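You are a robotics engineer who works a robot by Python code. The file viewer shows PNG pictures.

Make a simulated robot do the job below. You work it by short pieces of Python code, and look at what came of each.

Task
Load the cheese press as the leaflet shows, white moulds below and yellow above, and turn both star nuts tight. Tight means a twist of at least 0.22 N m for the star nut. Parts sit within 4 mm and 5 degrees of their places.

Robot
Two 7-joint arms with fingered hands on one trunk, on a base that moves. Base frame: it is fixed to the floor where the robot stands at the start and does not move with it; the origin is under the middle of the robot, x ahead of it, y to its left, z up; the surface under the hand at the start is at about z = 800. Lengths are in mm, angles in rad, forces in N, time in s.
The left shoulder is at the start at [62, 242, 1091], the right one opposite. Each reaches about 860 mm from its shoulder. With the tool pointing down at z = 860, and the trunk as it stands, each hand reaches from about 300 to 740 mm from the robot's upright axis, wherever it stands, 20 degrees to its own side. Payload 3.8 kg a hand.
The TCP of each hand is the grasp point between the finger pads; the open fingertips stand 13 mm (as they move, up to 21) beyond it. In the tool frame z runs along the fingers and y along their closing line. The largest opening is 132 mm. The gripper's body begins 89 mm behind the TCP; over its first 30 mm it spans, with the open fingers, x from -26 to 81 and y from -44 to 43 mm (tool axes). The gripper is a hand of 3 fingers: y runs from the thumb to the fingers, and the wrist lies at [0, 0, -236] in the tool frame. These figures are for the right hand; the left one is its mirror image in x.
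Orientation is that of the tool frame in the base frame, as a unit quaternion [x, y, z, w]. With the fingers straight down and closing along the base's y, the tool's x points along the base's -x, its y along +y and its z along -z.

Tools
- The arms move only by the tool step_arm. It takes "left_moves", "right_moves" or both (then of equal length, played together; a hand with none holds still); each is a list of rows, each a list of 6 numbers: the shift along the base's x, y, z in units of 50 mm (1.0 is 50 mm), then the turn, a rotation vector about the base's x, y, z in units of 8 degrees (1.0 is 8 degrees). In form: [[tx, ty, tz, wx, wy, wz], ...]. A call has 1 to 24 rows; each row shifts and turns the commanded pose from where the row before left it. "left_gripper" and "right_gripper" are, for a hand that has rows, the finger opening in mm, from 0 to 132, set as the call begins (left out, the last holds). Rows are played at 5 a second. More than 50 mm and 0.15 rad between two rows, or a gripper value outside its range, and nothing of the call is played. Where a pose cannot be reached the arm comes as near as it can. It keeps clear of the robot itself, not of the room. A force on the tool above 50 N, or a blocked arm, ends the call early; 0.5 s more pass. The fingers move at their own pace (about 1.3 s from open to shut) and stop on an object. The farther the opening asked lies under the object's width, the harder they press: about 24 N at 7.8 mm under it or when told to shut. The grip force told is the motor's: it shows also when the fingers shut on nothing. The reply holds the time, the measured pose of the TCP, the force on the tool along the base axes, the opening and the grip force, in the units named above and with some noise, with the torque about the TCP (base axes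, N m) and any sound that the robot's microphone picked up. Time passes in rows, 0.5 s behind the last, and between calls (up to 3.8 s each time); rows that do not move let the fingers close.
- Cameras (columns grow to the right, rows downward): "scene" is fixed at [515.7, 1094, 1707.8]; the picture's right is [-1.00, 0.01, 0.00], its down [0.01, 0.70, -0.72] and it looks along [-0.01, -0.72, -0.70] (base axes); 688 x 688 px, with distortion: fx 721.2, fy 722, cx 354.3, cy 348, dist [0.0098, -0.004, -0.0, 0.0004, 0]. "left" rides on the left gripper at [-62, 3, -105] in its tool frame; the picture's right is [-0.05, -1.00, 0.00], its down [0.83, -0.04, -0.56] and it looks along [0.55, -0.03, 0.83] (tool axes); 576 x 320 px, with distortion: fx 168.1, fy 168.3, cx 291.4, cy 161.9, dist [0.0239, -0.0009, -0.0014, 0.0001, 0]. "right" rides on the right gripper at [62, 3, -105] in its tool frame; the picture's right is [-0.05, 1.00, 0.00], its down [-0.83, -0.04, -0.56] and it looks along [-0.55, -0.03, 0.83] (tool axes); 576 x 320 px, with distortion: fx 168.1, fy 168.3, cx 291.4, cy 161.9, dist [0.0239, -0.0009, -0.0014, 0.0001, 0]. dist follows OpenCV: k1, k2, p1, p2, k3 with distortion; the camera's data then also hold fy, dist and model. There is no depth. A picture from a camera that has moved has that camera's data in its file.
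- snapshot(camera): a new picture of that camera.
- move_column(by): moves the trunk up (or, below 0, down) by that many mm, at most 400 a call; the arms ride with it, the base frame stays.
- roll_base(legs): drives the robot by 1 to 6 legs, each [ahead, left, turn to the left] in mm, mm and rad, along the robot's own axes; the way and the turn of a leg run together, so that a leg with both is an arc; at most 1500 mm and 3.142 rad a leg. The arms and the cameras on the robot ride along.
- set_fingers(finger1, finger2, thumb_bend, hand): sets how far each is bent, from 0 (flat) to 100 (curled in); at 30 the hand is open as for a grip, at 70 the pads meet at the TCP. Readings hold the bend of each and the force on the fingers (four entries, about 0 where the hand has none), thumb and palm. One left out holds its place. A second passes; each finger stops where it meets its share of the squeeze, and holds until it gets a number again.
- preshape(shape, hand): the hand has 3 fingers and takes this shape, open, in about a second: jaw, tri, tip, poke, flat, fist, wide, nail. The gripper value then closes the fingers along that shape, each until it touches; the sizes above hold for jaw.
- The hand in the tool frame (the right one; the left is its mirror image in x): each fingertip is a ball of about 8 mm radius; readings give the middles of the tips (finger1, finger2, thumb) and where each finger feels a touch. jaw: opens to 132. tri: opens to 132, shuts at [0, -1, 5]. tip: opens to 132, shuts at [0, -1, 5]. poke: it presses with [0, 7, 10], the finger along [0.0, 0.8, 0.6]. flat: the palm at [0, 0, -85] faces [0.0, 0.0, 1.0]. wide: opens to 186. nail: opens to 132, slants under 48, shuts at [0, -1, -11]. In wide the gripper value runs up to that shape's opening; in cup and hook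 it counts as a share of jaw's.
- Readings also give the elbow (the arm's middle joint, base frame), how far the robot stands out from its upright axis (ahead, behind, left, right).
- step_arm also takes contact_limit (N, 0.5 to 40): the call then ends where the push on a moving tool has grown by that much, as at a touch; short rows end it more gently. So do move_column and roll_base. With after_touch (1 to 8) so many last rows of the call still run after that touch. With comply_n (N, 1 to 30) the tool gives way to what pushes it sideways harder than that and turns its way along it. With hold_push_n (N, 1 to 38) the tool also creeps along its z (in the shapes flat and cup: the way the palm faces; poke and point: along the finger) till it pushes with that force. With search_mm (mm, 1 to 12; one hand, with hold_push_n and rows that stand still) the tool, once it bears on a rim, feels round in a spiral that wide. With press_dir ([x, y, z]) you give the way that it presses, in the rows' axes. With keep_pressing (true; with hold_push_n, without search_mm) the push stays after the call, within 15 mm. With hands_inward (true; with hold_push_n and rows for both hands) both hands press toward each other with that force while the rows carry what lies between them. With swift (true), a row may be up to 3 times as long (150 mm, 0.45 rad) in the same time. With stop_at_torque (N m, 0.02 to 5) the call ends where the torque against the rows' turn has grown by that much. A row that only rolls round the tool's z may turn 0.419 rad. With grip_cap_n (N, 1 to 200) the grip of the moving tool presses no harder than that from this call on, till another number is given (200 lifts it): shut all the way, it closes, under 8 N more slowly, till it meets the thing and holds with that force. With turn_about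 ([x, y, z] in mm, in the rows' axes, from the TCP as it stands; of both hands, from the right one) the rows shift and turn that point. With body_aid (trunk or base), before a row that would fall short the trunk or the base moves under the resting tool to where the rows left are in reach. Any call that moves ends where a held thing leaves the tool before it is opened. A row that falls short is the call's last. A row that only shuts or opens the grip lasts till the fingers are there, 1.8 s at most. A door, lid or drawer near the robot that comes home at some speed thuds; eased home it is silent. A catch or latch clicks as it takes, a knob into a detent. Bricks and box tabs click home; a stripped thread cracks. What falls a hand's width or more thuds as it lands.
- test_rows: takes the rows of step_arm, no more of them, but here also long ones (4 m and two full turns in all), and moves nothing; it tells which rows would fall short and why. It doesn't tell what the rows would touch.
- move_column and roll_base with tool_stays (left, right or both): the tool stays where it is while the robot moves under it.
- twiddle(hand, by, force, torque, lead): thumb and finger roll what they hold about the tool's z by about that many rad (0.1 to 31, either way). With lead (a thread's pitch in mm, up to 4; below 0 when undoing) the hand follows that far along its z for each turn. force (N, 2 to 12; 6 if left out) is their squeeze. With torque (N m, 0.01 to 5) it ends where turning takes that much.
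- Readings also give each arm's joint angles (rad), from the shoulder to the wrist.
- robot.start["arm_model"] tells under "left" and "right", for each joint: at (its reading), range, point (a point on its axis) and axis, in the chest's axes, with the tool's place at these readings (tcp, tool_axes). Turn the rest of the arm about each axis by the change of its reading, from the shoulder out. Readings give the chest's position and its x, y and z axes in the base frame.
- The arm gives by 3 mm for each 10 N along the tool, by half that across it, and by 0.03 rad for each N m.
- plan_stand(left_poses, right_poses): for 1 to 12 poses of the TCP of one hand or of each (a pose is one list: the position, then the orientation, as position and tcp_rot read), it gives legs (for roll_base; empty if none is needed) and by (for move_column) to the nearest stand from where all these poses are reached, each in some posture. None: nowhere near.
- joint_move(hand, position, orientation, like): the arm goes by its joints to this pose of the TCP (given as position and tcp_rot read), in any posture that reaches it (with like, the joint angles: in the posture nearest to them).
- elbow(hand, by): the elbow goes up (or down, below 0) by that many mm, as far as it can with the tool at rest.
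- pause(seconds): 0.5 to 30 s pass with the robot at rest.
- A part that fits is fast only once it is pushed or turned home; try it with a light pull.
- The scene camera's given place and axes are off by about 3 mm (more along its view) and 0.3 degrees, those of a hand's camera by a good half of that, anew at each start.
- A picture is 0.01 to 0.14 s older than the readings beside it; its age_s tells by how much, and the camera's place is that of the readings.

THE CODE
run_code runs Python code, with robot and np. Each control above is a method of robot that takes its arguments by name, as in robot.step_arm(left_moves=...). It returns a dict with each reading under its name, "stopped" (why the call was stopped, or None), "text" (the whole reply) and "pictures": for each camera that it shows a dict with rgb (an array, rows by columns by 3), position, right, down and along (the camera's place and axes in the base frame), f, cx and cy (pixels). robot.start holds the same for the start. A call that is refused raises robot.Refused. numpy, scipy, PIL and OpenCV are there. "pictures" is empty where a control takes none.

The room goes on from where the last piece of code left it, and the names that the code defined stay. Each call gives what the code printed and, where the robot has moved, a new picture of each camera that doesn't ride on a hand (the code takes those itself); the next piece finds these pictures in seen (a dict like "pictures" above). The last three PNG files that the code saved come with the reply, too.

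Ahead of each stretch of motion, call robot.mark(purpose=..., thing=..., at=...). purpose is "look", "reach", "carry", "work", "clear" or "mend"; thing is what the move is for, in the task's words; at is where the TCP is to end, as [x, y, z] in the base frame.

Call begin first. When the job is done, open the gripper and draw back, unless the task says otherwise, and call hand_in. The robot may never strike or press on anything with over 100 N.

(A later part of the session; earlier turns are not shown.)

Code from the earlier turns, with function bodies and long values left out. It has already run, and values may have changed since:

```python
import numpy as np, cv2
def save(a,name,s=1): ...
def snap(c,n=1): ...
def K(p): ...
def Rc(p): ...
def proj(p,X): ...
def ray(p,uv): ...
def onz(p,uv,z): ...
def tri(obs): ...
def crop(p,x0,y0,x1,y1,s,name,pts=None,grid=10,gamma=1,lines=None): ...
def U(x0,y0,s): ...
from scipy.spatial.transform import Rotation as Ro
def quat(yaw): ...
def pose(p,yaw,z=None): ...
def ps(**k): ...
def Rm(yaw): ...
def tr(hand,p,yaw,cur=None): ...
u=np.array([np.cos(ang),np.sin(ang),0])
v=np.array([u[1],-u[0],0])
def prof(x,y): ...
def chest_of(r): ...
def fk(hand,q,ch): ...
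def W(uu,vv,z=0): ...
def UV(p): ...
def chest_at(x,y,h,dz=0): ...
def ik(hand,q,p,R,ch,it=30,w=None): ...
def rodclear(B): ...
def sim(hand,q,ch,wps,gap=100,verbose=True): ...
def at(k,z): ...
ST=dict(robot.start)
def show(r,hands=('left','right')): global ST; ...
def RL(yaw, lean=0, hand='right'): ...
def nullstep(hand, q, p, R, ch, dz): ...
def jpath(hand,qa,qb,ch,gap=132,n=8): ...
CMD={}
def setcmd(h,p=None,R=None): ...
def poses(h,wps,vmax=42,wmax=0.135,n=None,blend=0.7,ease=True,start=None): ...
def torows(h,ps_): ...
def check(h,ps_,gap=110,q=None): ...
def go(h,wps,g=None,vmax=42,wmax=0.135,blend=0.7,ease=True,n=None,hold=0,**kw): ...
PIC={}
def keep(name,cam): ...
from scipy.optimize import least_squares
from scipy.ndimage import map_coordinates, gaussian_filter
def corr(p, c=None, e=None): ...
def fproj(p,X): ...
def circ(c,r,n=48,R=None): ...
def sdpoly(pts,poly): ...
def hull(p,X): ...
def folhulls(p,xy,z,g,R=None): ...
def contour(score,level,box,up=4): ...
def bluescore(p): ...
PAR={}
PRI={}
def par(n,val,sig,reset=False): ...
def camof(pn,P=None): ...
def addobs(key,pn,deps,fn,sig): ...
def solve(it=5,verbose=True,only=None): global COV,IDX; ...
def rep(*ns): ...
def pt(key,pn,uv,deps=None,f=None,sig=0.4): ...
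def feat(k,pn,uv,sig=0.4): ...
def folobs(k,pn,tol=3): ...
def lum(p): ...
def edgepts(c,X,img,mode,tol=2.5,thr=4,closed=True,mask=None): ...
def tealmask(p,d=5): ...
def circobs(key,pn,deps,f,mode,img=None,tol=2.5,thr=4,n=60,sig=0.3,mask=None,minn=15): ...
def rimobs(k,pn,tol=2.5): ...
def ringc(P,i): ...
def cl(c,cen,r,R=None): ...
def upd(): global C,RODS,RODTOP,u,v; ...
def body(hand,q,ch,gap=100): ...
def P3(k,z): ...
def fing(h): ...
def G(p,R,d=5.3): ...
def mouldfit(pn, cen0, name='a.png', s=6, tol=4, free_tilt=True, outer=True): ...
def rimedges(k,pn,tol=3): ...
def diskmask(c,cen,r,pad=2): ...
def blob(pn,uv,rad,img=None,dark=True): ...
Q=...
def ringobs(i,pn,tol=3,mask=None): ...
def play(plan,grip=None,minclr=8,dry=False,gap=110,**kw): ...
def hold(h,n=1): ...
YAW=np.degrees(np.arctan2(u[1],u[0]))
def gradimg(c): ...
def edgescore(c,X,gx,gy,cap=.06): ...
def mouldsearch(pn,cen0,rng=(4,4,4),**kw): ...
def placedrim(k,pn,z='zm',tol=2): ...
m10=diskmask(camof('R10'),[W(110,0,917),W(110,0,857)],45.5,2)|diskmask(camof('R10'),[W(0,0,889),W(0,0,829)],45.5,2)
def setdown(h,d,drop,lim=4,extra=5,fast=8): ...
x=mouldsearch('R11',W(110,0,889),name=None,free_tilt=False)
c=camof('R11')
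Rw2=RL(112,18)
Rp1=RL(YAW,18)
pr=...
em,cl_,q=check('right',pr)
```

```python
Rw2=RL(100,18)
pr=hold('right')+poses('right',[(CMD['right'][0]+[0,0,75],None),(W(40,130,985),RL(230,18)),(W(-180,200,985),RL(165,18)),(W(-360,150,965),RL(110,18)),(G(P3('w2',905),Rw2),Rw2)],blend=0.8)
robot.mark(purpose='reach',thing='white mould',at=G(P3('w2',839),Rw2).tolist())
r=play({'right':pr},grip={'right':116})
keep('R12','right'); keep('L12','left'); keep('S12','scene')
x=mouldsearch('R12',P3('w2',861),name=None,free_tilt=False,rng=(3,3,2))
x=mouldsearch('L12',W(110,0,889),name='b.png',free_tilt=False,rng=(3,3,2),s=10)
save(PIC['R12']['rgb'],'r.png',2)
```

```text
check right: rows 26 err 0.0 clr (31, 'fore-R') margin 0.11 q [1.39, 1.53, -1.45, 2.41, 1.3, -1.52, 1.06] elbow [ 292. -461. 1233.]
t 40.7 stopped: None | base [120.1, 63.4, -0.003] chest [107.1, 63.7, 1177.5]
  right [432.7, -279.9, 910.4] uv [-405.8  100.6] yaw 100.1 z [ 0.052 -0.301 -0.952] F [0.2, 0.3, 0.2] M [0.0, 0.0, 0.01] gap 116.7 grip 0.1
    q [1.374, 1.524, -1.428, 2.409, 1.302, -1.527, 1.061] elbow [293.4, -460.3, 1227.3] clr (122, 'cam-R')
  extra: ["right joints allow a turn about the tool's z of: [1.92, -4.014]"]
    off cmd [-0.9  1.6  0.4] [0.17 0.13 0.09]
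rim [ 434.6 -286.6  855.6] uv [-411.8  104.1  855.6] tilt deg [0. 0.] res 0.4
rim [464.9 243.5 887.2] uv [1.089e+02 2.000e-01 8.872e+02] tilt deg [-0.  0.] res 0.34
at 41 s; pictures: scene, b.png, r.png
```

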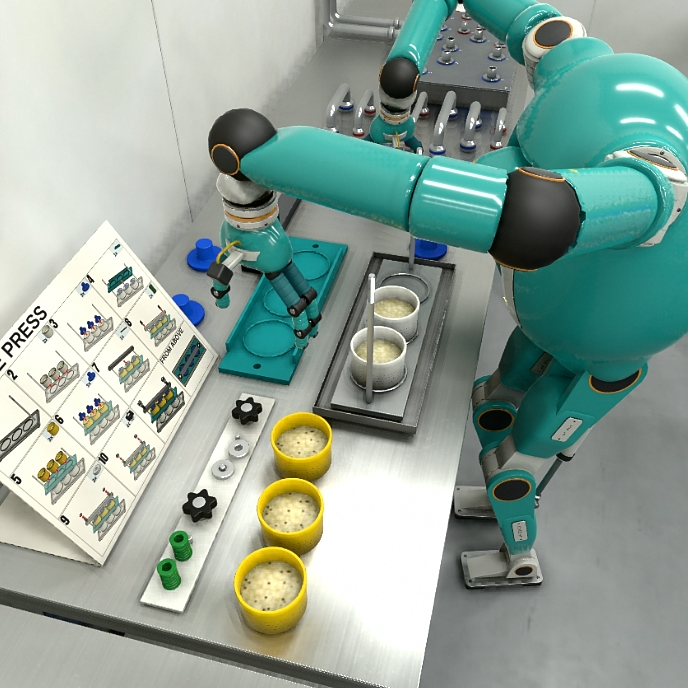

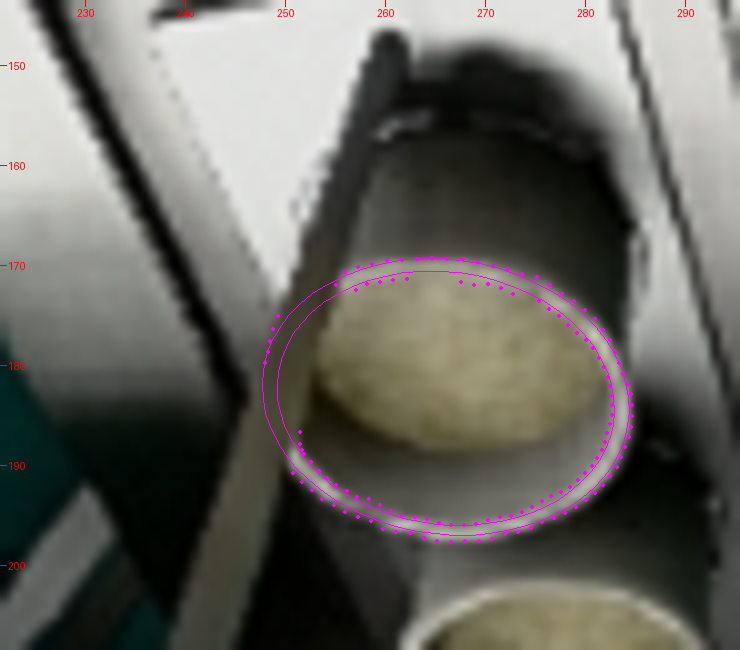

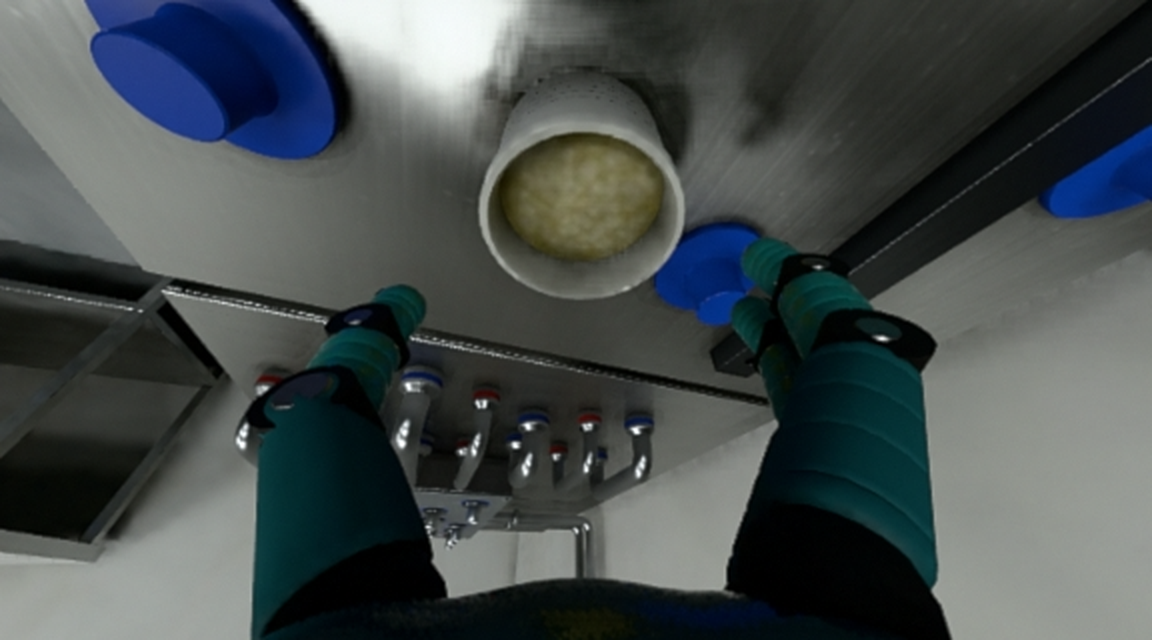

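```python
for tol in(4,1.5):
    folobs('fA','R12',tol+1); folobs('fC','R12',tol); rimobs('w2','R12',tol); solve(3)
q12=rimedges('w2','R12',1.5); solve(2); upd(); rep('w2','fA','fC','fg','zt','mg','e_R12')
c=camof('R12'); crop(c,30,0,400,170,3,'a.png',lines=[np.r_[h_,h_[:1]] for k in('fA','fC') for h_ in folhulls(c,PAR[k],PAR['zt'][0],PAR['fg'])]+[cl(c,P3('w2',PAR['zt']+PAR['mg'][1]),45.5)],gamma=.7)
go('right',[(G(P3('w2',839),Rw2),Rw2)],vmax=22)
r=go('right',[(CMD['right'][0],None)],g=72,n=1,grip_cap_n=18); fing('right'); print(r.get('right_touch'))
assert 75<r['right_finger_gap']<86
robot.mark(purpose='carry',thing='white mould',at=G(W(-110,0,867),Rp1).tolist())
r=go('right',[(G(P3('w2',925),Rw2),Rw2),(W(-290,170,985),RL(95,18)),(W(-120,155,985),RL(82,18)),(G(W(-110,0,950),Rp1),Rp1),(G(W(-110,0,895),Rp1),Rp1)],blend=0.7); fing('right')
keep('R13','right'); keep('L13','left'); keep('S13','scene')
save(PIC['R13']['rgb'],'r.png',2)
```

```text
median res 0.17 worst [(('rodL_top', 'R0'), np.float64(2.18)), (('tray_c1', 'R0'), np.float64(1.03)), (('base_c2', 'L2'), np.float64(0.96)), (('fC', 'R12'), np.float64(0.84)), (('plate_c', 'R0'), np.float64(0.71)), (('base_c2', 'R2'), np.float64(0.64)), (('base_c2', 'S0'), np.float64(0.63)), (('tray_c1', 'S0'), np.float64(0.61))]
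median res 0.17 worst [(('rodL_top', 'R0'), np.float64(2.16)), (('tray_c1', 'R0'), np.float64(1.04)), (('base_c2', 'L2'), np.float64(0.96)), (('plate_c', 'R0'), np.float64(0.71)), (('base_c2', 'R2'), np.float64(0.64)), (('base_c2', 'S0'), np.float64(0.62)), (('tray_c1', 'S0'), np.float64(0.61)), (('tray_c1', 'L2'), np.float64(0.61))]
median res 0.17 worst [(('rodL_top', 'R0'), np.float64(2.17)), (('tray_c1', 'R0'), np.float64(1.03)), (('base_c2', 'L2'), np.float64(0.96)), (('plate_c', 'R0'), np.float64(0.71)), (('base_c2', 'R2'), np.float64(0.64)), (('base_c2', 'S0'), np.float64(0.62)), (('tray_c1', 'L2'), np.float64(0.61)), (('tray_c1', 'S0'), np.float64(0.61))]
w2 [ 434.5 -282.2] +- [0.5 0.5]
fA [ 278.8 -256. ] +- [0.5 0.5]
fC [ 537.6 -347.1] +- [0.6 0.6]
fg [39.   4.8 16.8 38.3] +- [0.1 0.3 0.2 0.3]
zt [804.2] +- [1.]
mg [43.6 56.6] +- [0.1 0.3]
e_R12 [-0.1  0.7  0.7 -0.5 -0.4  0. ] +- [0.5 0.5 0.5 1.3 1.2 1.1]
  check right: rows 5 err 0.0 clr (124, 'cam-R') margin 0.11 q [1.25, 1.43, -1.51, 2.33, 1.12, -1.45, 1.11] elbow [ 309. -456. 1194.]
t 42.0 stopped: None | base [120.1, 63.4, -0.003] chest [106.8, 63.6, 1177.7]
  right [435.0, -278.8, 843.5] uv [-404.8  102.1] yaw 100.1 z [ 0.051 -0.303 -0.952] F [0.4, 0.2, -0.1] M [0.01, 0.02, 0.01] gap 116.7 grip 0.1
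    q [1.265, 1.421, -1.524, 2.332, 1.122, -1.442, 1.115] elbow [309.3, -456.9, 1195.4] clr (123, 'cam-R')
  extra: ["right joints allow a turn about the tool's z of: [1.92, -4.189]"]
    off cmd [ 0.8  1.7 -0.5] [0.09 0.21 0.08]
  check right: rows 1 err 0.0 clr (124, 'cam-R') margin 0.18 q [1.26, 1.43, -1.52, 2.33, 1.12, -1.44, 1.11] elbow [ 310. -455. 1196.]
t 43.5 stopped: None | base [120.1, 63.4, -0.003] chest [106.8, 63.5, 1177.7]
  right [435.2, -278.8, 843.3] uv [-404.7  102.3] yaw 100.1 z [ 0.051 -0.303 -0.952] F [1.2, 0.0, 0.1] M [0.02, -0.04, 0.0] gap 80.9 grip 17.9
    q [1.265, 1.421, -1.524, 2.332, 1.121, -1.442, 1.115] elbow [309.3, -456.9, 1195.4] clr (123, 'cam-R')
  extra: ['left_mean force: [0.04, -0.06, 0.18]', 'right_mean force: [0.27, 0.08, -0.01]', 'right_touch: [[11.0, 41.2, 4.5], [-12.0, 41.6, 4.9], [0.8, -46.5, 3.7]]', "right joints allow a turn about the tool's z of: [1.92, -4.189]"]
    off cmd [ 1.   1.7 -0.7] [0.09 0.21 0.08]
   tips [[12.5, 47.5, 4.5], [-11.9, 48.3, 4.9], [0.1, -51.3, 3.9]] forces [9.3, 9.5, 0.1, 0.0, 18.4, 0.1] bend [46.0, 46.0, 45.0]
[[11.0, 41.2, 4.5], [-12.0, 41.6, 4.9], [0.8, -46.5, 3.7]]
  check right: rows 16 err 0.0 clr (33, 'fore-R') margin 0.12 q [1.64, 0.46, -1.44, 1.94, 1.61, -1.7, 2.07] elbow [ 473. -188. 1172.]
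t 47.3 stopped: None | base [120.1, 63.4, -0.003] chest [106.7, 63.7, 1177.9]
  right [409.7, 34.7, 898.8] uv [-107.6   -1. ] yaw 75.6 z [-0.08  -0.297 -0.952] F [-0.6, 0.6, -2.6] M [-0.03, 0.01, -0.02] gap 79.8 grip 18.3
    q [1.693, 0.464, -1.499, 1.943, 1.649, -1.63, 2.07] elbow [475.3, -181.3, 1192.6] clr (38, 'fore-R')
  extra: ['right_touch: [[10.9, 42.0, 5.1], [-12.2, 42.0, 4.9], [0.2, -45.9, 2.1]]', "right joints allow a turn about the tool's z of: [0.873, -5.061]"]
    off cmd [-0.8  0.9 -1.2] [0.14 0.15 0.09]
   tips [[12.5, 47.5, 4.5], [-11.9, 46.5, 4.8], [0.1, -51.3, 3.9]] forces [9.2, 9.2, 0.0, 0.0, 18.2, 0.0] bend [47.0, 46.0, 45.0]
at 47 s; pictures: scene, a.png, r.png
```

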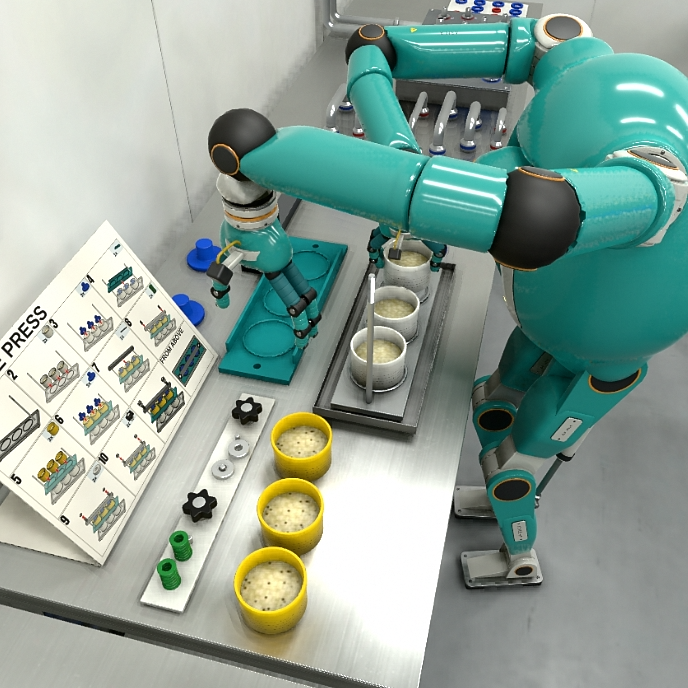

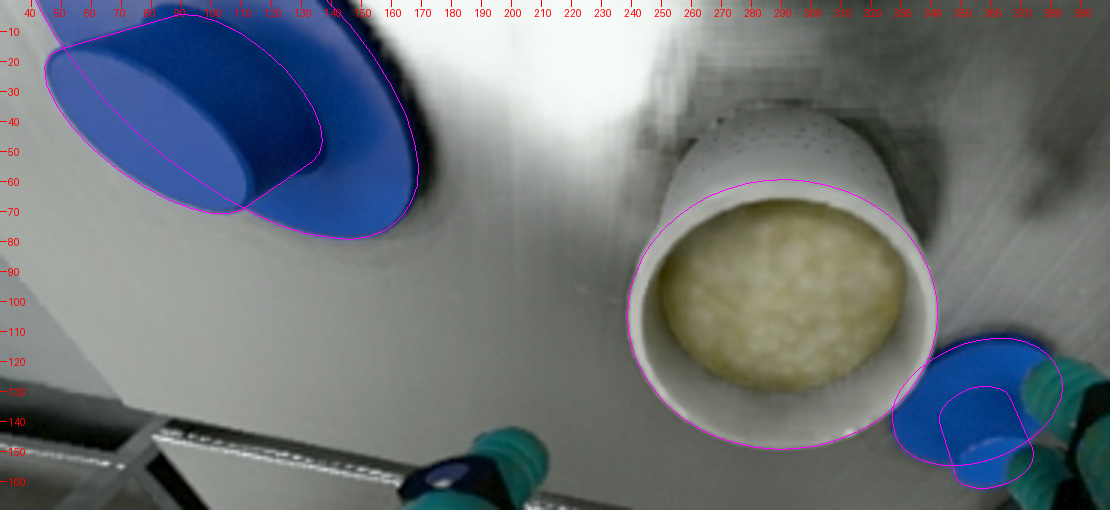

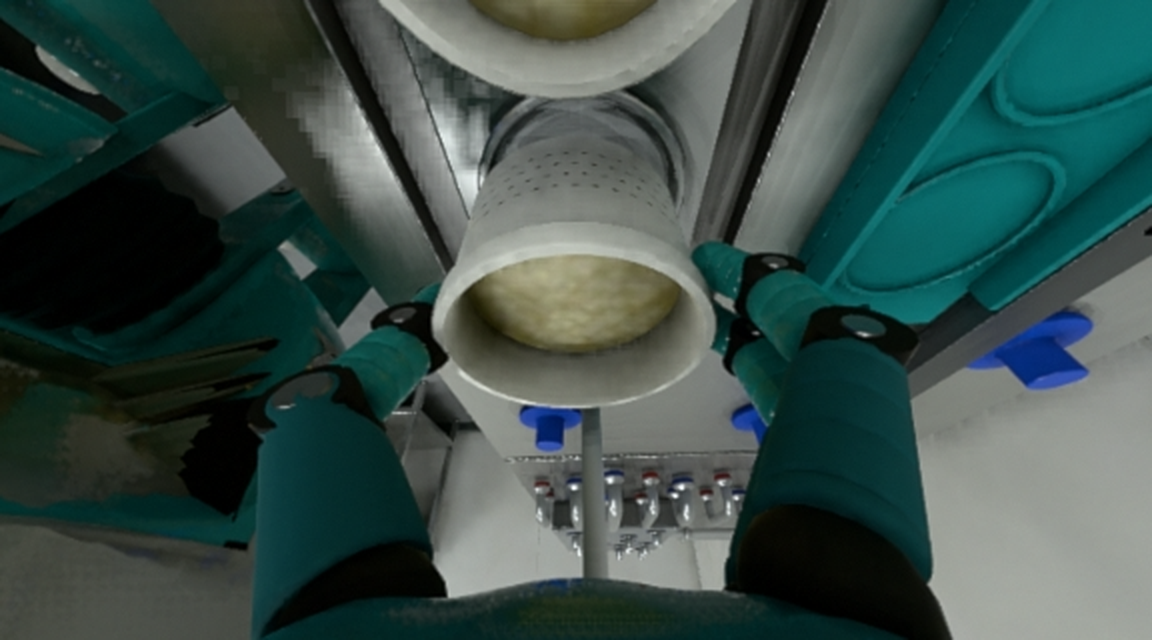

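```python
m13=diskmask(camof('R13'),[W(-110,0,917),W(-110,0,857)],45.5,2)|diskmask(camof('R13'),[W(0,0,889),W(0,0,829)],45.5,2)
for tol in(4,2):
    Q[1]=ringobs(-1,'R13',tol,m13); folobs('fA','R13',tol*.7); folobs('fD','R13',tol*.7); solve(3)
upd(); rep('e_R13','rodL','rodR')
x=mouldsearch('R13',W(-110,-2,917),name='a.png',s=5,free_tilt=False)
c=camof('R13'); crop(c,215,20,365,150,8,'c.png',pts=Q[1],lines=[cl(c,np.r_[ringc(PAR,-1),PAR['zb']+PAR['rg'][2]],PAR['rg'][0]),cl(c,x[:3]-[0,0,60],44)])
```

```text
median res 0.17 worst [(('rodL_top', 'R0'), np.float64(2.17)), (('tray_c1', 'R0'), np.float64(1.04)), (('base_c2', 'L2'), np.float64(0.96)), (('plate_c', 'R0'), np.float64(0.71)), (('base_c2', 'R2'), np.float64(0.64)), (('base_c2', 'S0'), np.float64(0.62)), (('tray_c1', 'L2'), np.float64(0.61)), (('tray_c1', 'S0'), np.float64(0.61))]
median res 0.17 worst [(('rodL_top', 'R0'), np.float64(2.16)), (('tray_c1', 'R0'), np.float64(1.03)), (('base_c2', 'L2'), np.float64(0.97)), (('plate_c', 'R0'), np.float64(0.71)), (('base_c2', 'R2'), np.float64(0.65)), (('base_c2', 'S0'), np.float64(0.63)), (('tray_c1', 'L2'), np.float64(0.62)), (('tray_c1', 'S0'), np.float64(0.61))]
e_R13 [ 0.2  0.8  0.5 -1.1 -0.3  1.3] +- [0.6 0.5 0.5 1.2 1.2 1. ]
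rodL [482.8 312.8] +- [0.4 0.5]
rodR [392.9 -35. ] +- [0.4 0.5]
rim [407.5  31.9 915.2] uv [-111.2   -2.6  915.2] tilt deg [0. 0.] res 0.27
at 47 s; pictures: a.png, c.png
```

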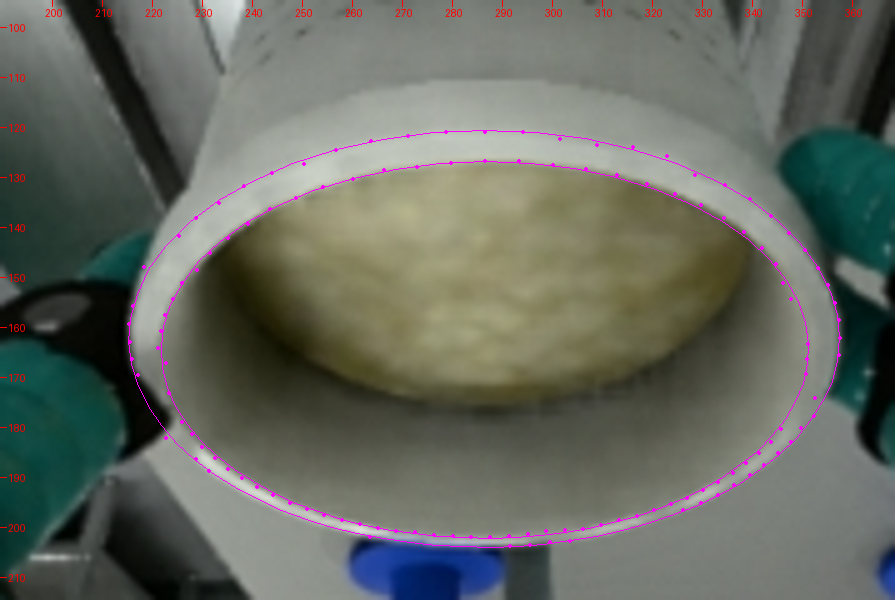

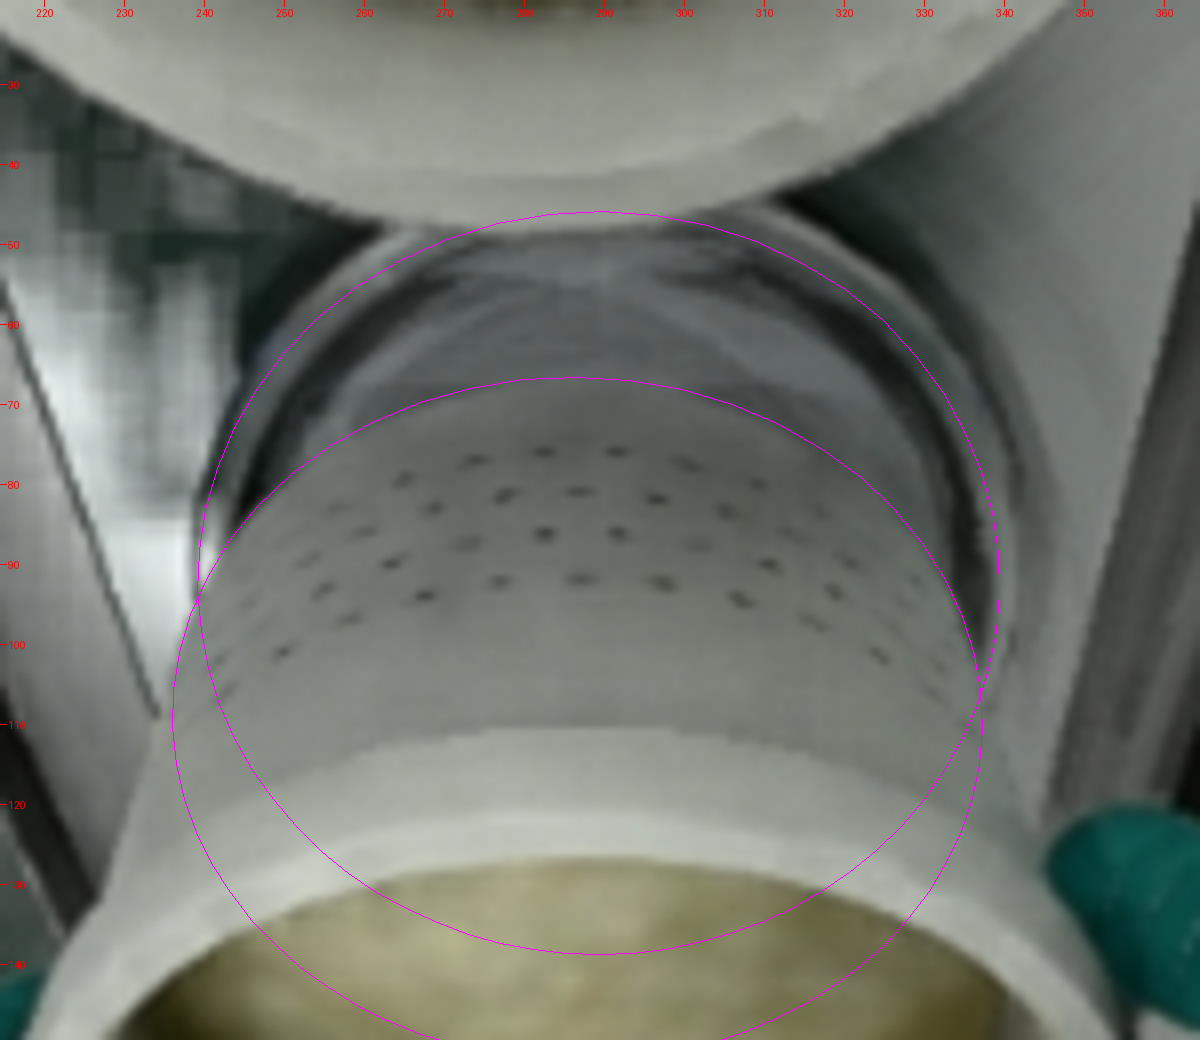

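```python
r=setdown('right',1.8*u+3.0*v,26.5); fing('right')
keep('R14','right'); x=mouldsearch('R14',W(-110,0,889),name=None,free_tilt=False)
c=camof('R14'); crop(c,205,20,375,150,7,'c.png',lines=[cl(c,np.r_[ringc(PAR,-1),PAR['zb']+PAR['rg'][2]],PAR['rg'][0])])
```

```text
check right: rows 6 err 0.0 clr (23, 'fore-R') margin 0.38 q [1.65, 0.44, -1.55, 1.9, 1.59, -1.6, 2.05] elbow [ 473. -180. 1171.]
t 49.4 stopped: stopped in row 6 (right hand): the force on the tool changed by as much as was asked; the commanded pose now lies on the row's line, as far along as the tool got | base [120.1, 63.4, -0.003] chest [106.6, 63.6, 1177.8]
  right [412.6, 36.0, 871.2] uv [-105.9    1.3] yaw 75.6 z [-0.08  -0.297 -0.952] F [-0.1, 0.1, -2.1] M [-0.02, -0.02, -0.01] gap 79.4 grip 17.8
    q [1.651, 0.442, -1.538, 1.909, 1.592, -1.602, 2.054] elbow [473.3, -180.9, 1173.8] clr (23, 'fore-R')
  extra: ['right_touch: [[11.4, 42.0, 5.6], [-12.3, 42.4, 5.0], [0.0, -45.7, 3.3]]', "right joints allow a turn about the tool's z of: [0.873, -5.061]", "stopped in row 6 (right hand): the force on the tool changed by as much as was asked; the commanded pose now lies on the row's line, as far along as the tool got"]
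    off cmd [-1.2  1.3  0. ] [0.14 0.15 0.09]
   tips [[12.5, 47.5, 4.5], [-11.9, 46.5, 4.8], [0.1, -51.3, 3.9]] forces [9.4, 9.4, 0.1, 0.0, 19.1, 0.0] bend [47.0, 46.0, 45.0]
rim [408.6  33.7 888.8] uv [-109.2   -2.   888.8] tilt deg [0. 0.] res 0.28
at 49 s; pictures: scene, c.png
```

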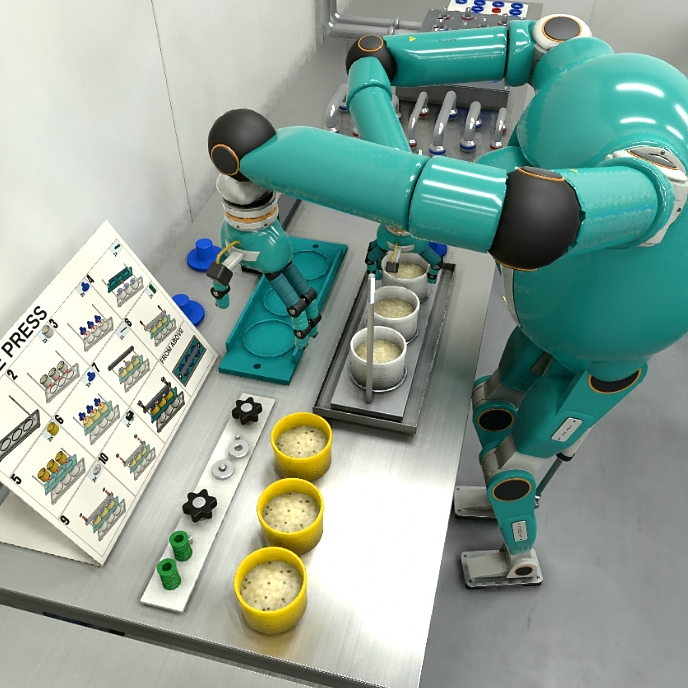

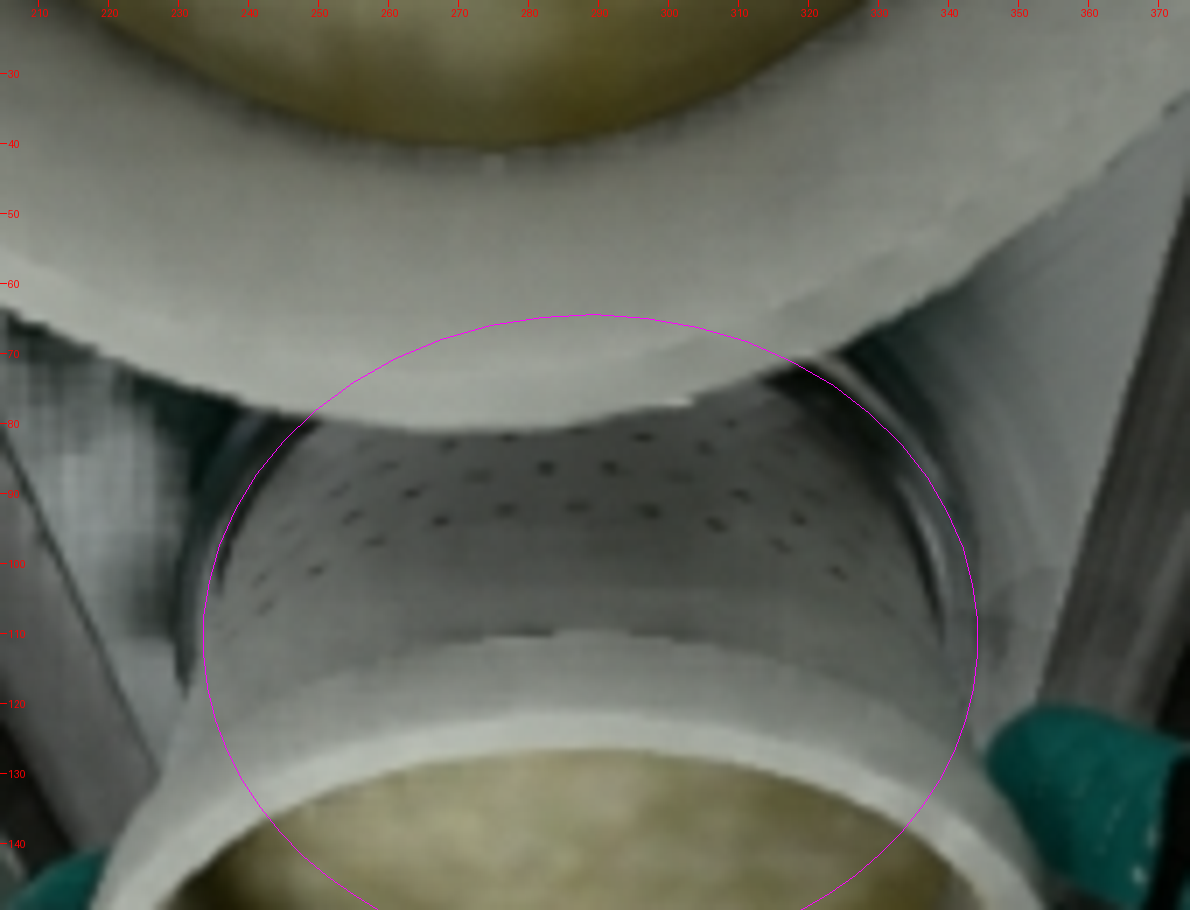

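```python
Rf=RL(100,12)
robot.mark(purpose='clear',thing='white mould',at=(CMD['right'][0]+[0,0,80]).tolist())
pr=hold('right')+poses('right',[(CMD['right'][0]+[0,0,75],None),(W(-130,150,975),RL(85,15)),(W(-300,210,950),RL(95,12)),(G(P3('fC',885),Rf),Rf)],blend=0.8)
k=6
play({'right':pr[:k]},grip={'right':112})
robot.mark(purpose='reach',thing='blue follower',at=G(P3('fC',832),Rf).tolist())
r=play({'right':pr[k:]},grip={'right':56}); fing('right')
keep('R15','right'); keep('L15','left'); keep('S15','scene')
for tol in(4,1.5): folobs('fC','R15',tol); solve(3,verbose=False)
rep('fC','e_R15','fg','zt')
c=camof('R15'); crop(c,200,20,400,200,5,'a.png',lines=[np.r_[h_,h_[:1]] for k in('fC',) for h_ in folhulls(c,PAR[k],PAR['zt'][0],PAR['fg'])],gamma=.7)
```

```text
check right: rows 6 err 0.0 clr (24, 'fore-R') margin 0.29 q [1.76, 0.67, -1.41, 1.78, 1.68, -1.71, 1.6] elbow [ 465. -238. 1231.]
t 52.3 stopped: None | base [120.1, 63.4, -0.003] chest [106.6, 63.5, 1177.8]
  right [513.9, -9.4, 968.9] uv [-124.5  110.8] yaw 82.7 z [-0.042 -0.264 -0.964] F [-0.6, 0.1, 0.5] M [0.01, 0.0, -0.01] gap 111.3 grip 0.2
    q [1.745, 0.667, -1.393, 1.784, 1.681, -1.723, 1.6] elbow [466.8, -237.4, 1227.9] clr (47, 'finger-R')
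  extra: ["right joints allow a turn about the tool's z of: [1.396, -4.538]"]
    off cmd [-0.3  1.4  1.9] [0.31 0.37 0.01]
  check right: rows 10 err 0.0 clr (63, 'finger-R') margin 0.29 q [1.37, 1.5, -1.46, 1.92, 1.42, -1.32, 0.6] elbow [ 300. -458. 1225.]
t 54.6 stopped: None | base [120.1, 63.4, -0.003] chest [106.5, 63.5, 1177.9]
  right [539.3, -345.5, 890.0] uv [-443.5  219.5] yaw 100.0 z [ 0.03  -0.199 -0.979] F [0.2, 0.7, -0.3] M [0.0, 0.02, -0.02] gap 55.7 grip 0.1
    q [1.365, 1.491, -1.45, 1.906, 1.428, -1.33, 0.592] elbow [299.0, -458.1, 1223.6] clr (233, 'cam-R')
  extra: ["right joints allow a turn about the tool's z of: [2.443, -3.491]"]
    off cmd [ 1.5  0.3 -0.2] [ 0.32  0.34 -0.08]
   tips [[11.2, 36.6, 5.1], [-11.2, 35.6, 5.7], [0.6, -37.3, 3.7]] forces [0.1, 0.1, 0.0, 0.0, 0.0, 0.0] bend [53.0, 53.0, 53.0]
fC [ 538.6 -346.4] +- [0.5 0.5]
e_R15 [-1.   0.9  0.8 -1.  -0.8 -0.3] +- [0.5 0.5 0.5 1.4 1.4 1.5]
fg [39.1  4.5 16.6 38.3] +- [0.1 0.3 0.1 0.3]
zt [804.2] +- [1.]
at 55 s; pictures: scene, a.png
```

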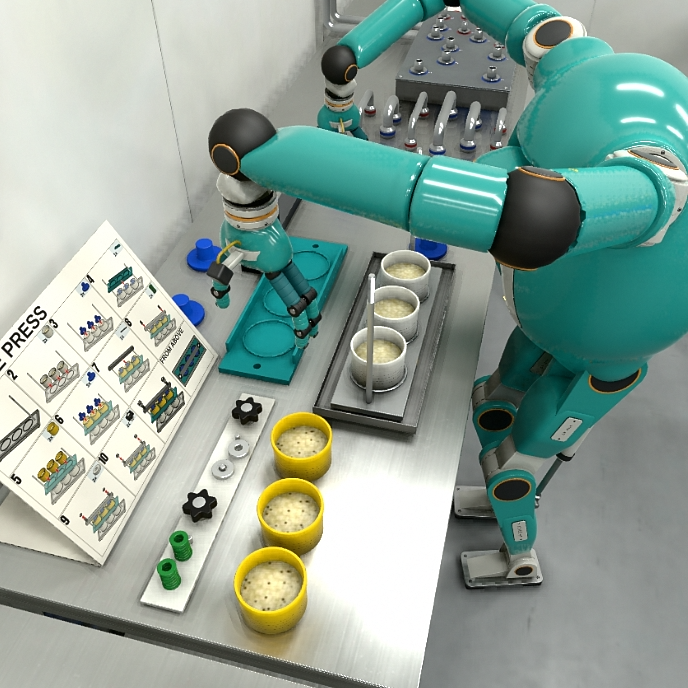

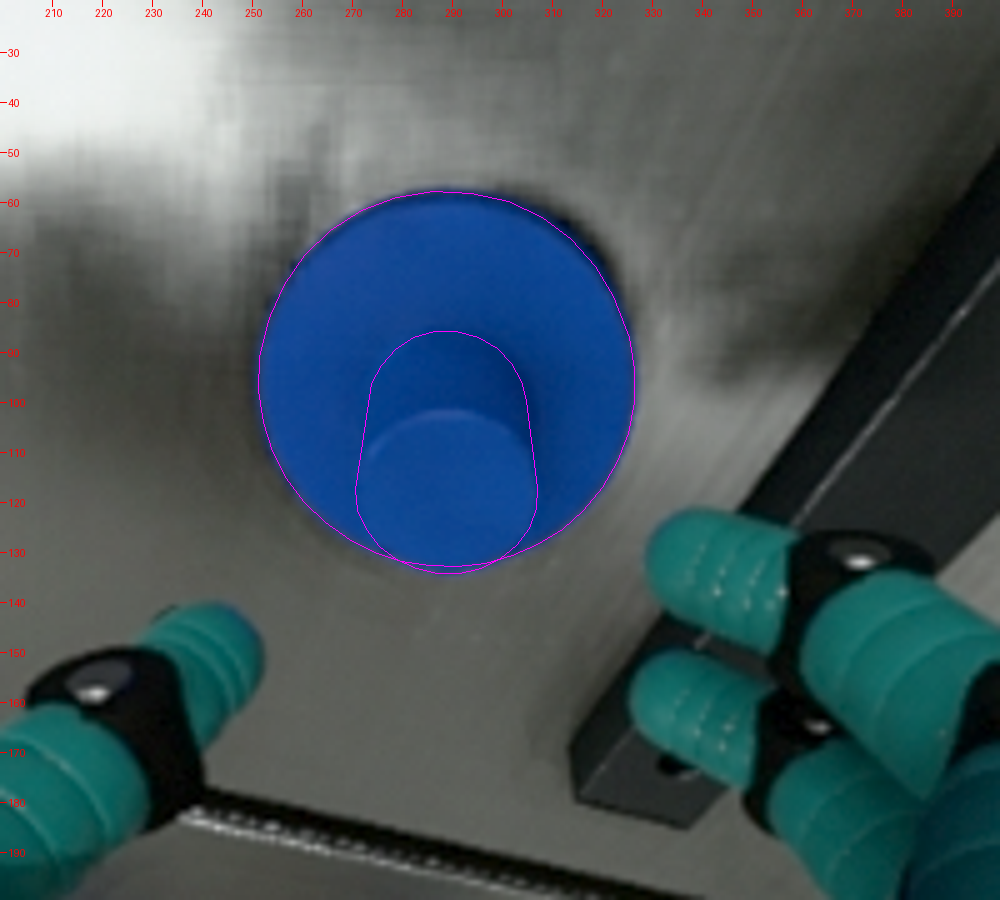

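```python
par('m1',W(-110,0)[:2],3); par('m3',W(110,0)[:2],3)
PAR['e_L15']=PAR['e_L9'].copy(); PRI['e_L15']=PRI['e_L9']
for tol in(2.5,1.5):
    for k in('m1','m2','m3'):
        placedrim(k,'L15',tol=tol); placedrim(k,'S15',tol=tol)
    for k in('y1','y2'): rimobs(k,'L15',tol)
    feat('pL','L15',blob('L15',fproj(camof('L15'),P3('pL',PAR['zpl']))[0],5),.4)
    solve(3,verbose=False)
upd(); print([UV(P3(k,PAR['zm'])).round(1) for k in('m1','m2','m3')])
go('right',[(G(P3('fC',832),Rf),Rf)],vmax=20)
r=go('right',[(CMD['right'][0],None)],g=18,n=1,grip_cap_n=10); fing('right'); print(r.get('right_touch'))
assert 22<r['right_finger_gap']<36
Rq=RL(YAW,12)
robot.mark(purpose='carry',thing='blue follower',at=G(P3('m1',897),Rq).tolist())
r=go('right',[(G(P3('fC',900),Rf),Rf),(W(-280,200,965),RL(90,12)),(W(-125,140,975),RL(80,12)),(G(P3('m1',960),Rq),Rq),(G(P3('m1',933),Rq),Rq)],blend=0.6,gap=50); fing('right'); print(r.get('right_touch'))
keep('R16','right'); keep('L16','left'); keep('S16','scene')
save(PIC['R16']['rgb'],'r.png',2)
```

```text
[array([-109.7,   -0.9,  888.6]), array([-5.000e-01, -1.000e-01,  8.886e+02]), array([109.6,   1. , 888.6])]
  check right: rows 4 err 0.0 clr (232, 'cam-R') margin 0.61 q [1.29, 1.42, -1.49, 1.86, 1.33, -1.24, 0.63] elbow [ 312. -454. 1200.]
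t 55.9 stopped: None | base [120.1, 63.4, -0.003] chest [105.3, 63.5, 1178.8]
  right [537.6, -344.5, 837.7] uv [-443.3  217. ] yaw 99.7 z [ 0.028 -0.201 -0.979] F [-0.1, -0.6, -0.2] M [0.01, -0.02, -0.02] gap 55.4 grip 0.1
    q [1.3, 1.421, -1.515, 1.861, 1.347, -1.23, 0.634] elbow [313.9, -453.6, 1202.7] clr (231, 'cam-R')
  extra: ["right joints allow a turn about the tool's z of: [2.269, -3.665]"]
    off cmd [-0.7  0.8  0.5] [ 0.24  0.38 -0.41]
  check right: rows 1 err 0.0 clr (232, 'cam-R') margin 0.66 q [1.3, 1.42, -1.52, 1.86, 1.34, -1.23, 0.63] elbow [ 312. -453. 1202.]
t 57.0 stopped: None | base [120.1, 63.4, -0.003] chest [105.3, 63.4, 1178.8]
  right [538.1, -344.3, 837.7] uv [-443.   217.5] yaw 99.7 z [ 0.028 -0.201 -0.979] F [0.1, -0.1, -1.3] M [-0.01, 0.01, 0.02] gap 29.7 grip 7.4
    q [1.3, 1.421, -1.515, 1.859, 1.347, -1.23, 0.634] elbow [311.0, -450.5, 1202.6] clr (232, 'cam-R')
  extra: ['left_mean force: [-0.1, 0.15, 0.08]', 'right_mean force: [-0.07, -0.24, -0.1]', 'right_touch: [[7.5, 16.0, 4.4], [-8.9, 17.7, 4.0], [-0.2, -14.7, 2.8]]', "right joints allow a turn about the tool's z of: [2.269, -3.665]"]
    off cmd [-0.2  1.   0.5] [ 0.24  0.38 -0.41]
   tips [[12.1, 22.6, 4.6], [-11.7, 21.5, 5.2], [0.1, -22.5, 3.0]] forces [2.2, 3.0, 0.1, 0.1, 5.1, 0.0] bend [62.0, 61.0, 62.0]
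[[7.5, 16.0, 4.4], [-8.9, 17.7, 4.0], [-0.2, -14.7, 2.8]]
  check right: rows 16 err 0.0 clr (46, 'box-R') margin 0.32 q [1.71, 0.56, -1.4, 2.04, 1.67, -1.62, 2.08] elbow [ 469. -211. 1210.]
t 60.6 stopped: None | base [120.1, 63.4, -0.003] chest [105.7, 63.4, 1178.5]
  right [406.5, 34.9, 940.1] uv [-108.6   -4.6] yaw 75.5 z [-0.057 -0.2   -0.978] F [0.1, -0.6, 0.0] M [0.01, 0.01, -0.01] gap 27.9 grip 9.8
    q [1.728, 0.56, -1.408, 2.053, 1.681, -1.606, 2.091] elbow [470.0, -208.3, 1212.9] clr (45, 'finger-R')
  extra: ['right_touch: [[7.3, 15.0, 5.2], [-9.2, 17.4, 4.5], [-0.4, -15.4, 3.9]]', "right joints allow a turn about the tool's z of: [0.873, -5.061]"]
    off cmd [-3.6  1.   1.9] [0.09 0.26 0.03]
   tips [[11.5, 20.8, 5.0], [-11.7, 21.5, 5.2], [-0.3, -21.3, 3.9]] forces [3.5, 4.8, 0.1, 0.0, 8.2, 0.0] bend [62.0, 62.0, 62.0]
[[7.3, 15.0, 5.2], [-9.2, 17.4, 4.5], [-0.4, -15.4, 3.9]]
at 61 s; pictures: scene, r.png
```

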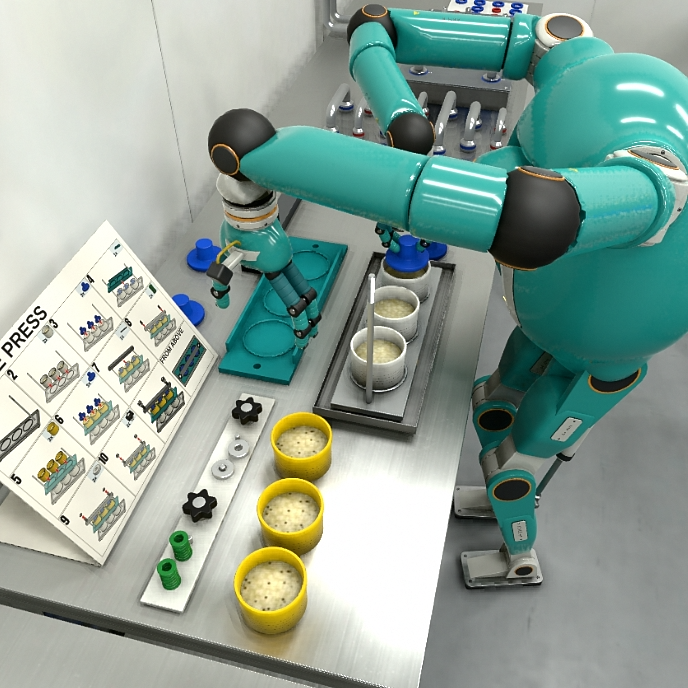

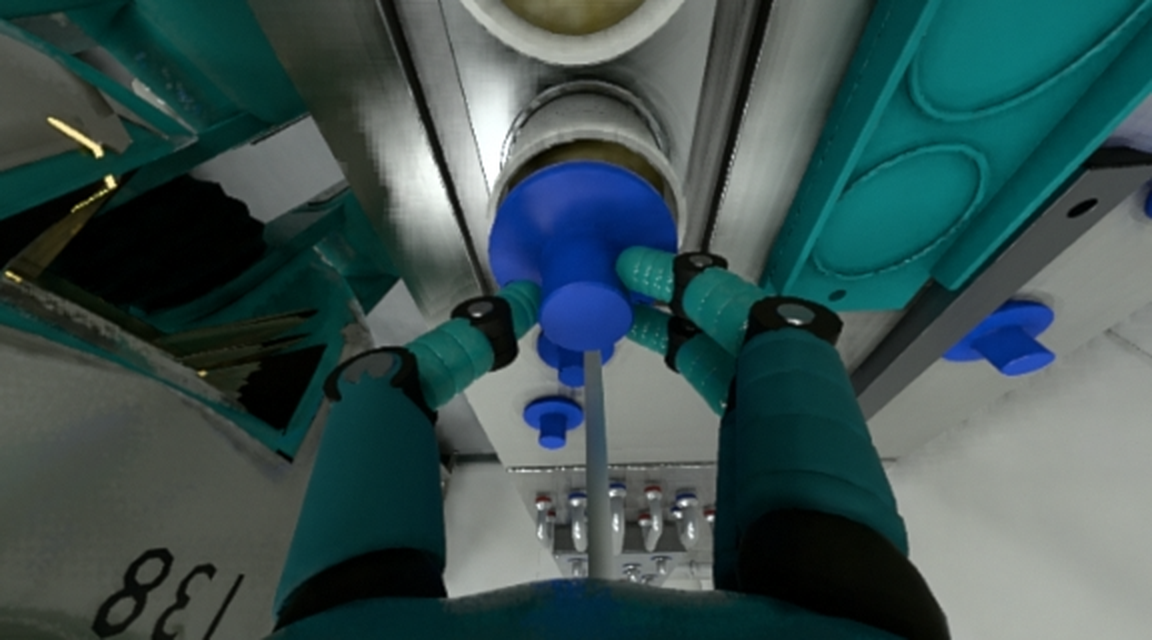

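```python
def bluemask(p,d=5): return cv2.dilate((bluescore(p)>25).astype(np.uint8),np.ones((d,d),np.uint8))>0
def tealonly(p,d=5):
    a=p['rgb'].astype(float); m=((a[...,1]-a[...,0])>12)&((a[...,2]-a[...,1])<14)|(a.max(2)<28)
    return cv2.dilate(m.astype(np.uint8),np.ones((d,d),np.uint8))>0
def folheld(pn,b0,tiltsig=2.5):
    # b0: guess of the middle of the disc's underside (as the model has it)
    c=camof(pn); x=np.r_[b0,0,0]; g=PAR['fg']; sco=bluescore(c); tm=tealonly(c,5)
    def H_(x): return folhulls(c,x[:2],x[2],g,Ro.from_rotvec([x[3]/100,x[4]/100,0]).as_matrix())
    for tol in(7,3,1.5):
        hs=H_(x); A=np.vstack(hs); box=np.r_[A.min(0)-9,A.max(0)+10]; sub=sco[max(0,int(box[1])):int(box[3]),int(box[0]):int(box[2])]
        q=contour(sco,np.median(sub[sub>35])*.5,box); q=q[~tm[q[:,1].round().astype(int),q[:,0].round().astype(int)]]
        q=q[abs(np.minimum(sdpoly(q,hs[0]),sdpoly(q,hs[1])))<tol]
        def f(x):
            hs=H_(x); return np.r_[np.minimum(sdpoly(q,hs[0]),sdpoly(q,hs[1]))*min(1,np.sqrt(80/len(q))),x[3:]/tiltsig,(x[2]-b0[2])/1.5]
        o=least_squares(f,x,loss='soft_l1',f_scale=.3); x=o.x
    print('follower',x[:3].round(1),'uv',UV(x[:3]).round(1),'tilt',np.degrees(x[3:]/100).round(1)); return x,q,H_(x)
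def rimseen(pn,cen0,mask):
    c=camof(pn); gx,gy=gradimg(c); ro,ri=PAR['mo']; x=np.array(cen0[:2],float); z=cen0[2]; best=(-1,None)
    def sc_(p):
        s=0
        for r_ in(ro,ri):
            X=circ(np.r_[p,z],r_,90); uv=fproj(c,X); t=np.roll(uv,-1,0)-np.roll(uv,1,0); t/=np.linalg.norm(t,axis=1)[:,None]; gq=0
            for k in range(3): gq=gq+(map_coordinates(gx[...,k],uv.T[::-1],order=1)*t[:,1]-map_coordinates(gy[...,k],uv.T[::-1],order=1)*t[:,0])**2
            s+=(np.tanh(np.sqrt(gq/3)/.08)*(1-map_coordinates(mask.astype(float),uv.T[::-1],order=1))).sum()
        return s
    for st,R_ in((.7,3.5),(.2,.6)):
        x0=x.copy()
        for dx in np.arange(-R_,R_+.01,st):
            for dy in np.arange(-R_,R_+.01,st):
                s=sc_(x0+[dx,dy])
                if s>best[0]: best=(s,x0+[dx,dy])
        x=best[1]
    print('rim',x.round(1),'uv',UV(np.r_[x,z]).round(1)); return np.r_[x,z]
def folalign(pn,h,m,zrim,name='a.png',depth=28):
    c=camof(pn); gp=np.array(ST[h+'_position'])+CMD[h][1].apply([0,0,5]); gp=(gp+CMD[h][0]+CMD[h][1].apply([0,0,5]))/2
    x,q,hs=folheld(pn,gp-[0,0,depth]); y=rimseen(pn,np.r_[m,zrim],bluemask(c,4)|tealonly(c,3))
    A=np.vstack(hs+[fproj(c,circ(y,46))]); b=np.r_[np.maximum(A.min(0)-12,0),A.max(0)+12].astype(int)
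    crop(c,*b,8,name,pts=q,lines=[np.r_[h_,h_[:1]] for h_ in hs]+[cl(c,y,r_) for r_ in PAR['mo']],gamma=.8)
    d=np.r_[y[:2]-x[:2],0]; print('shift',d.round(1),'u,v',(d@u).round(1),(d@v).round(1)); return d,x
d,x=folalign('R16','right',PAR['m1'],888.7)
# depth of the curd
c=camof('L4'); a=c['rgb'].astype(float); ys=(a[...,0]-a[...,2])/(a.sum(2)+30)*300
for z in(836,838,840,842):
    q=edgepts(c,circ(P3('w1',z),41,60),ys,'down',6,2); print(z,len(q),np.median(sdpoly(q,fproj(c,circ(P3('w1',z),41,90)))).round(2))
```

```text
follower [408.6  34.1 907.8] uv [-108.8   -2.3  907.8] tilt [-0.2  0.5]
rim [410.3  33.4] uv [-1.091e+02 -5.000e-01  8.887e+02]
shift [ 1.7 -0.7  0. ] u,v -0.3 1.8
836 49 -0.7
838 50 -2.1
840 52 -3.5
842 54 -4.77
at 61 s; pictures: a.png
```

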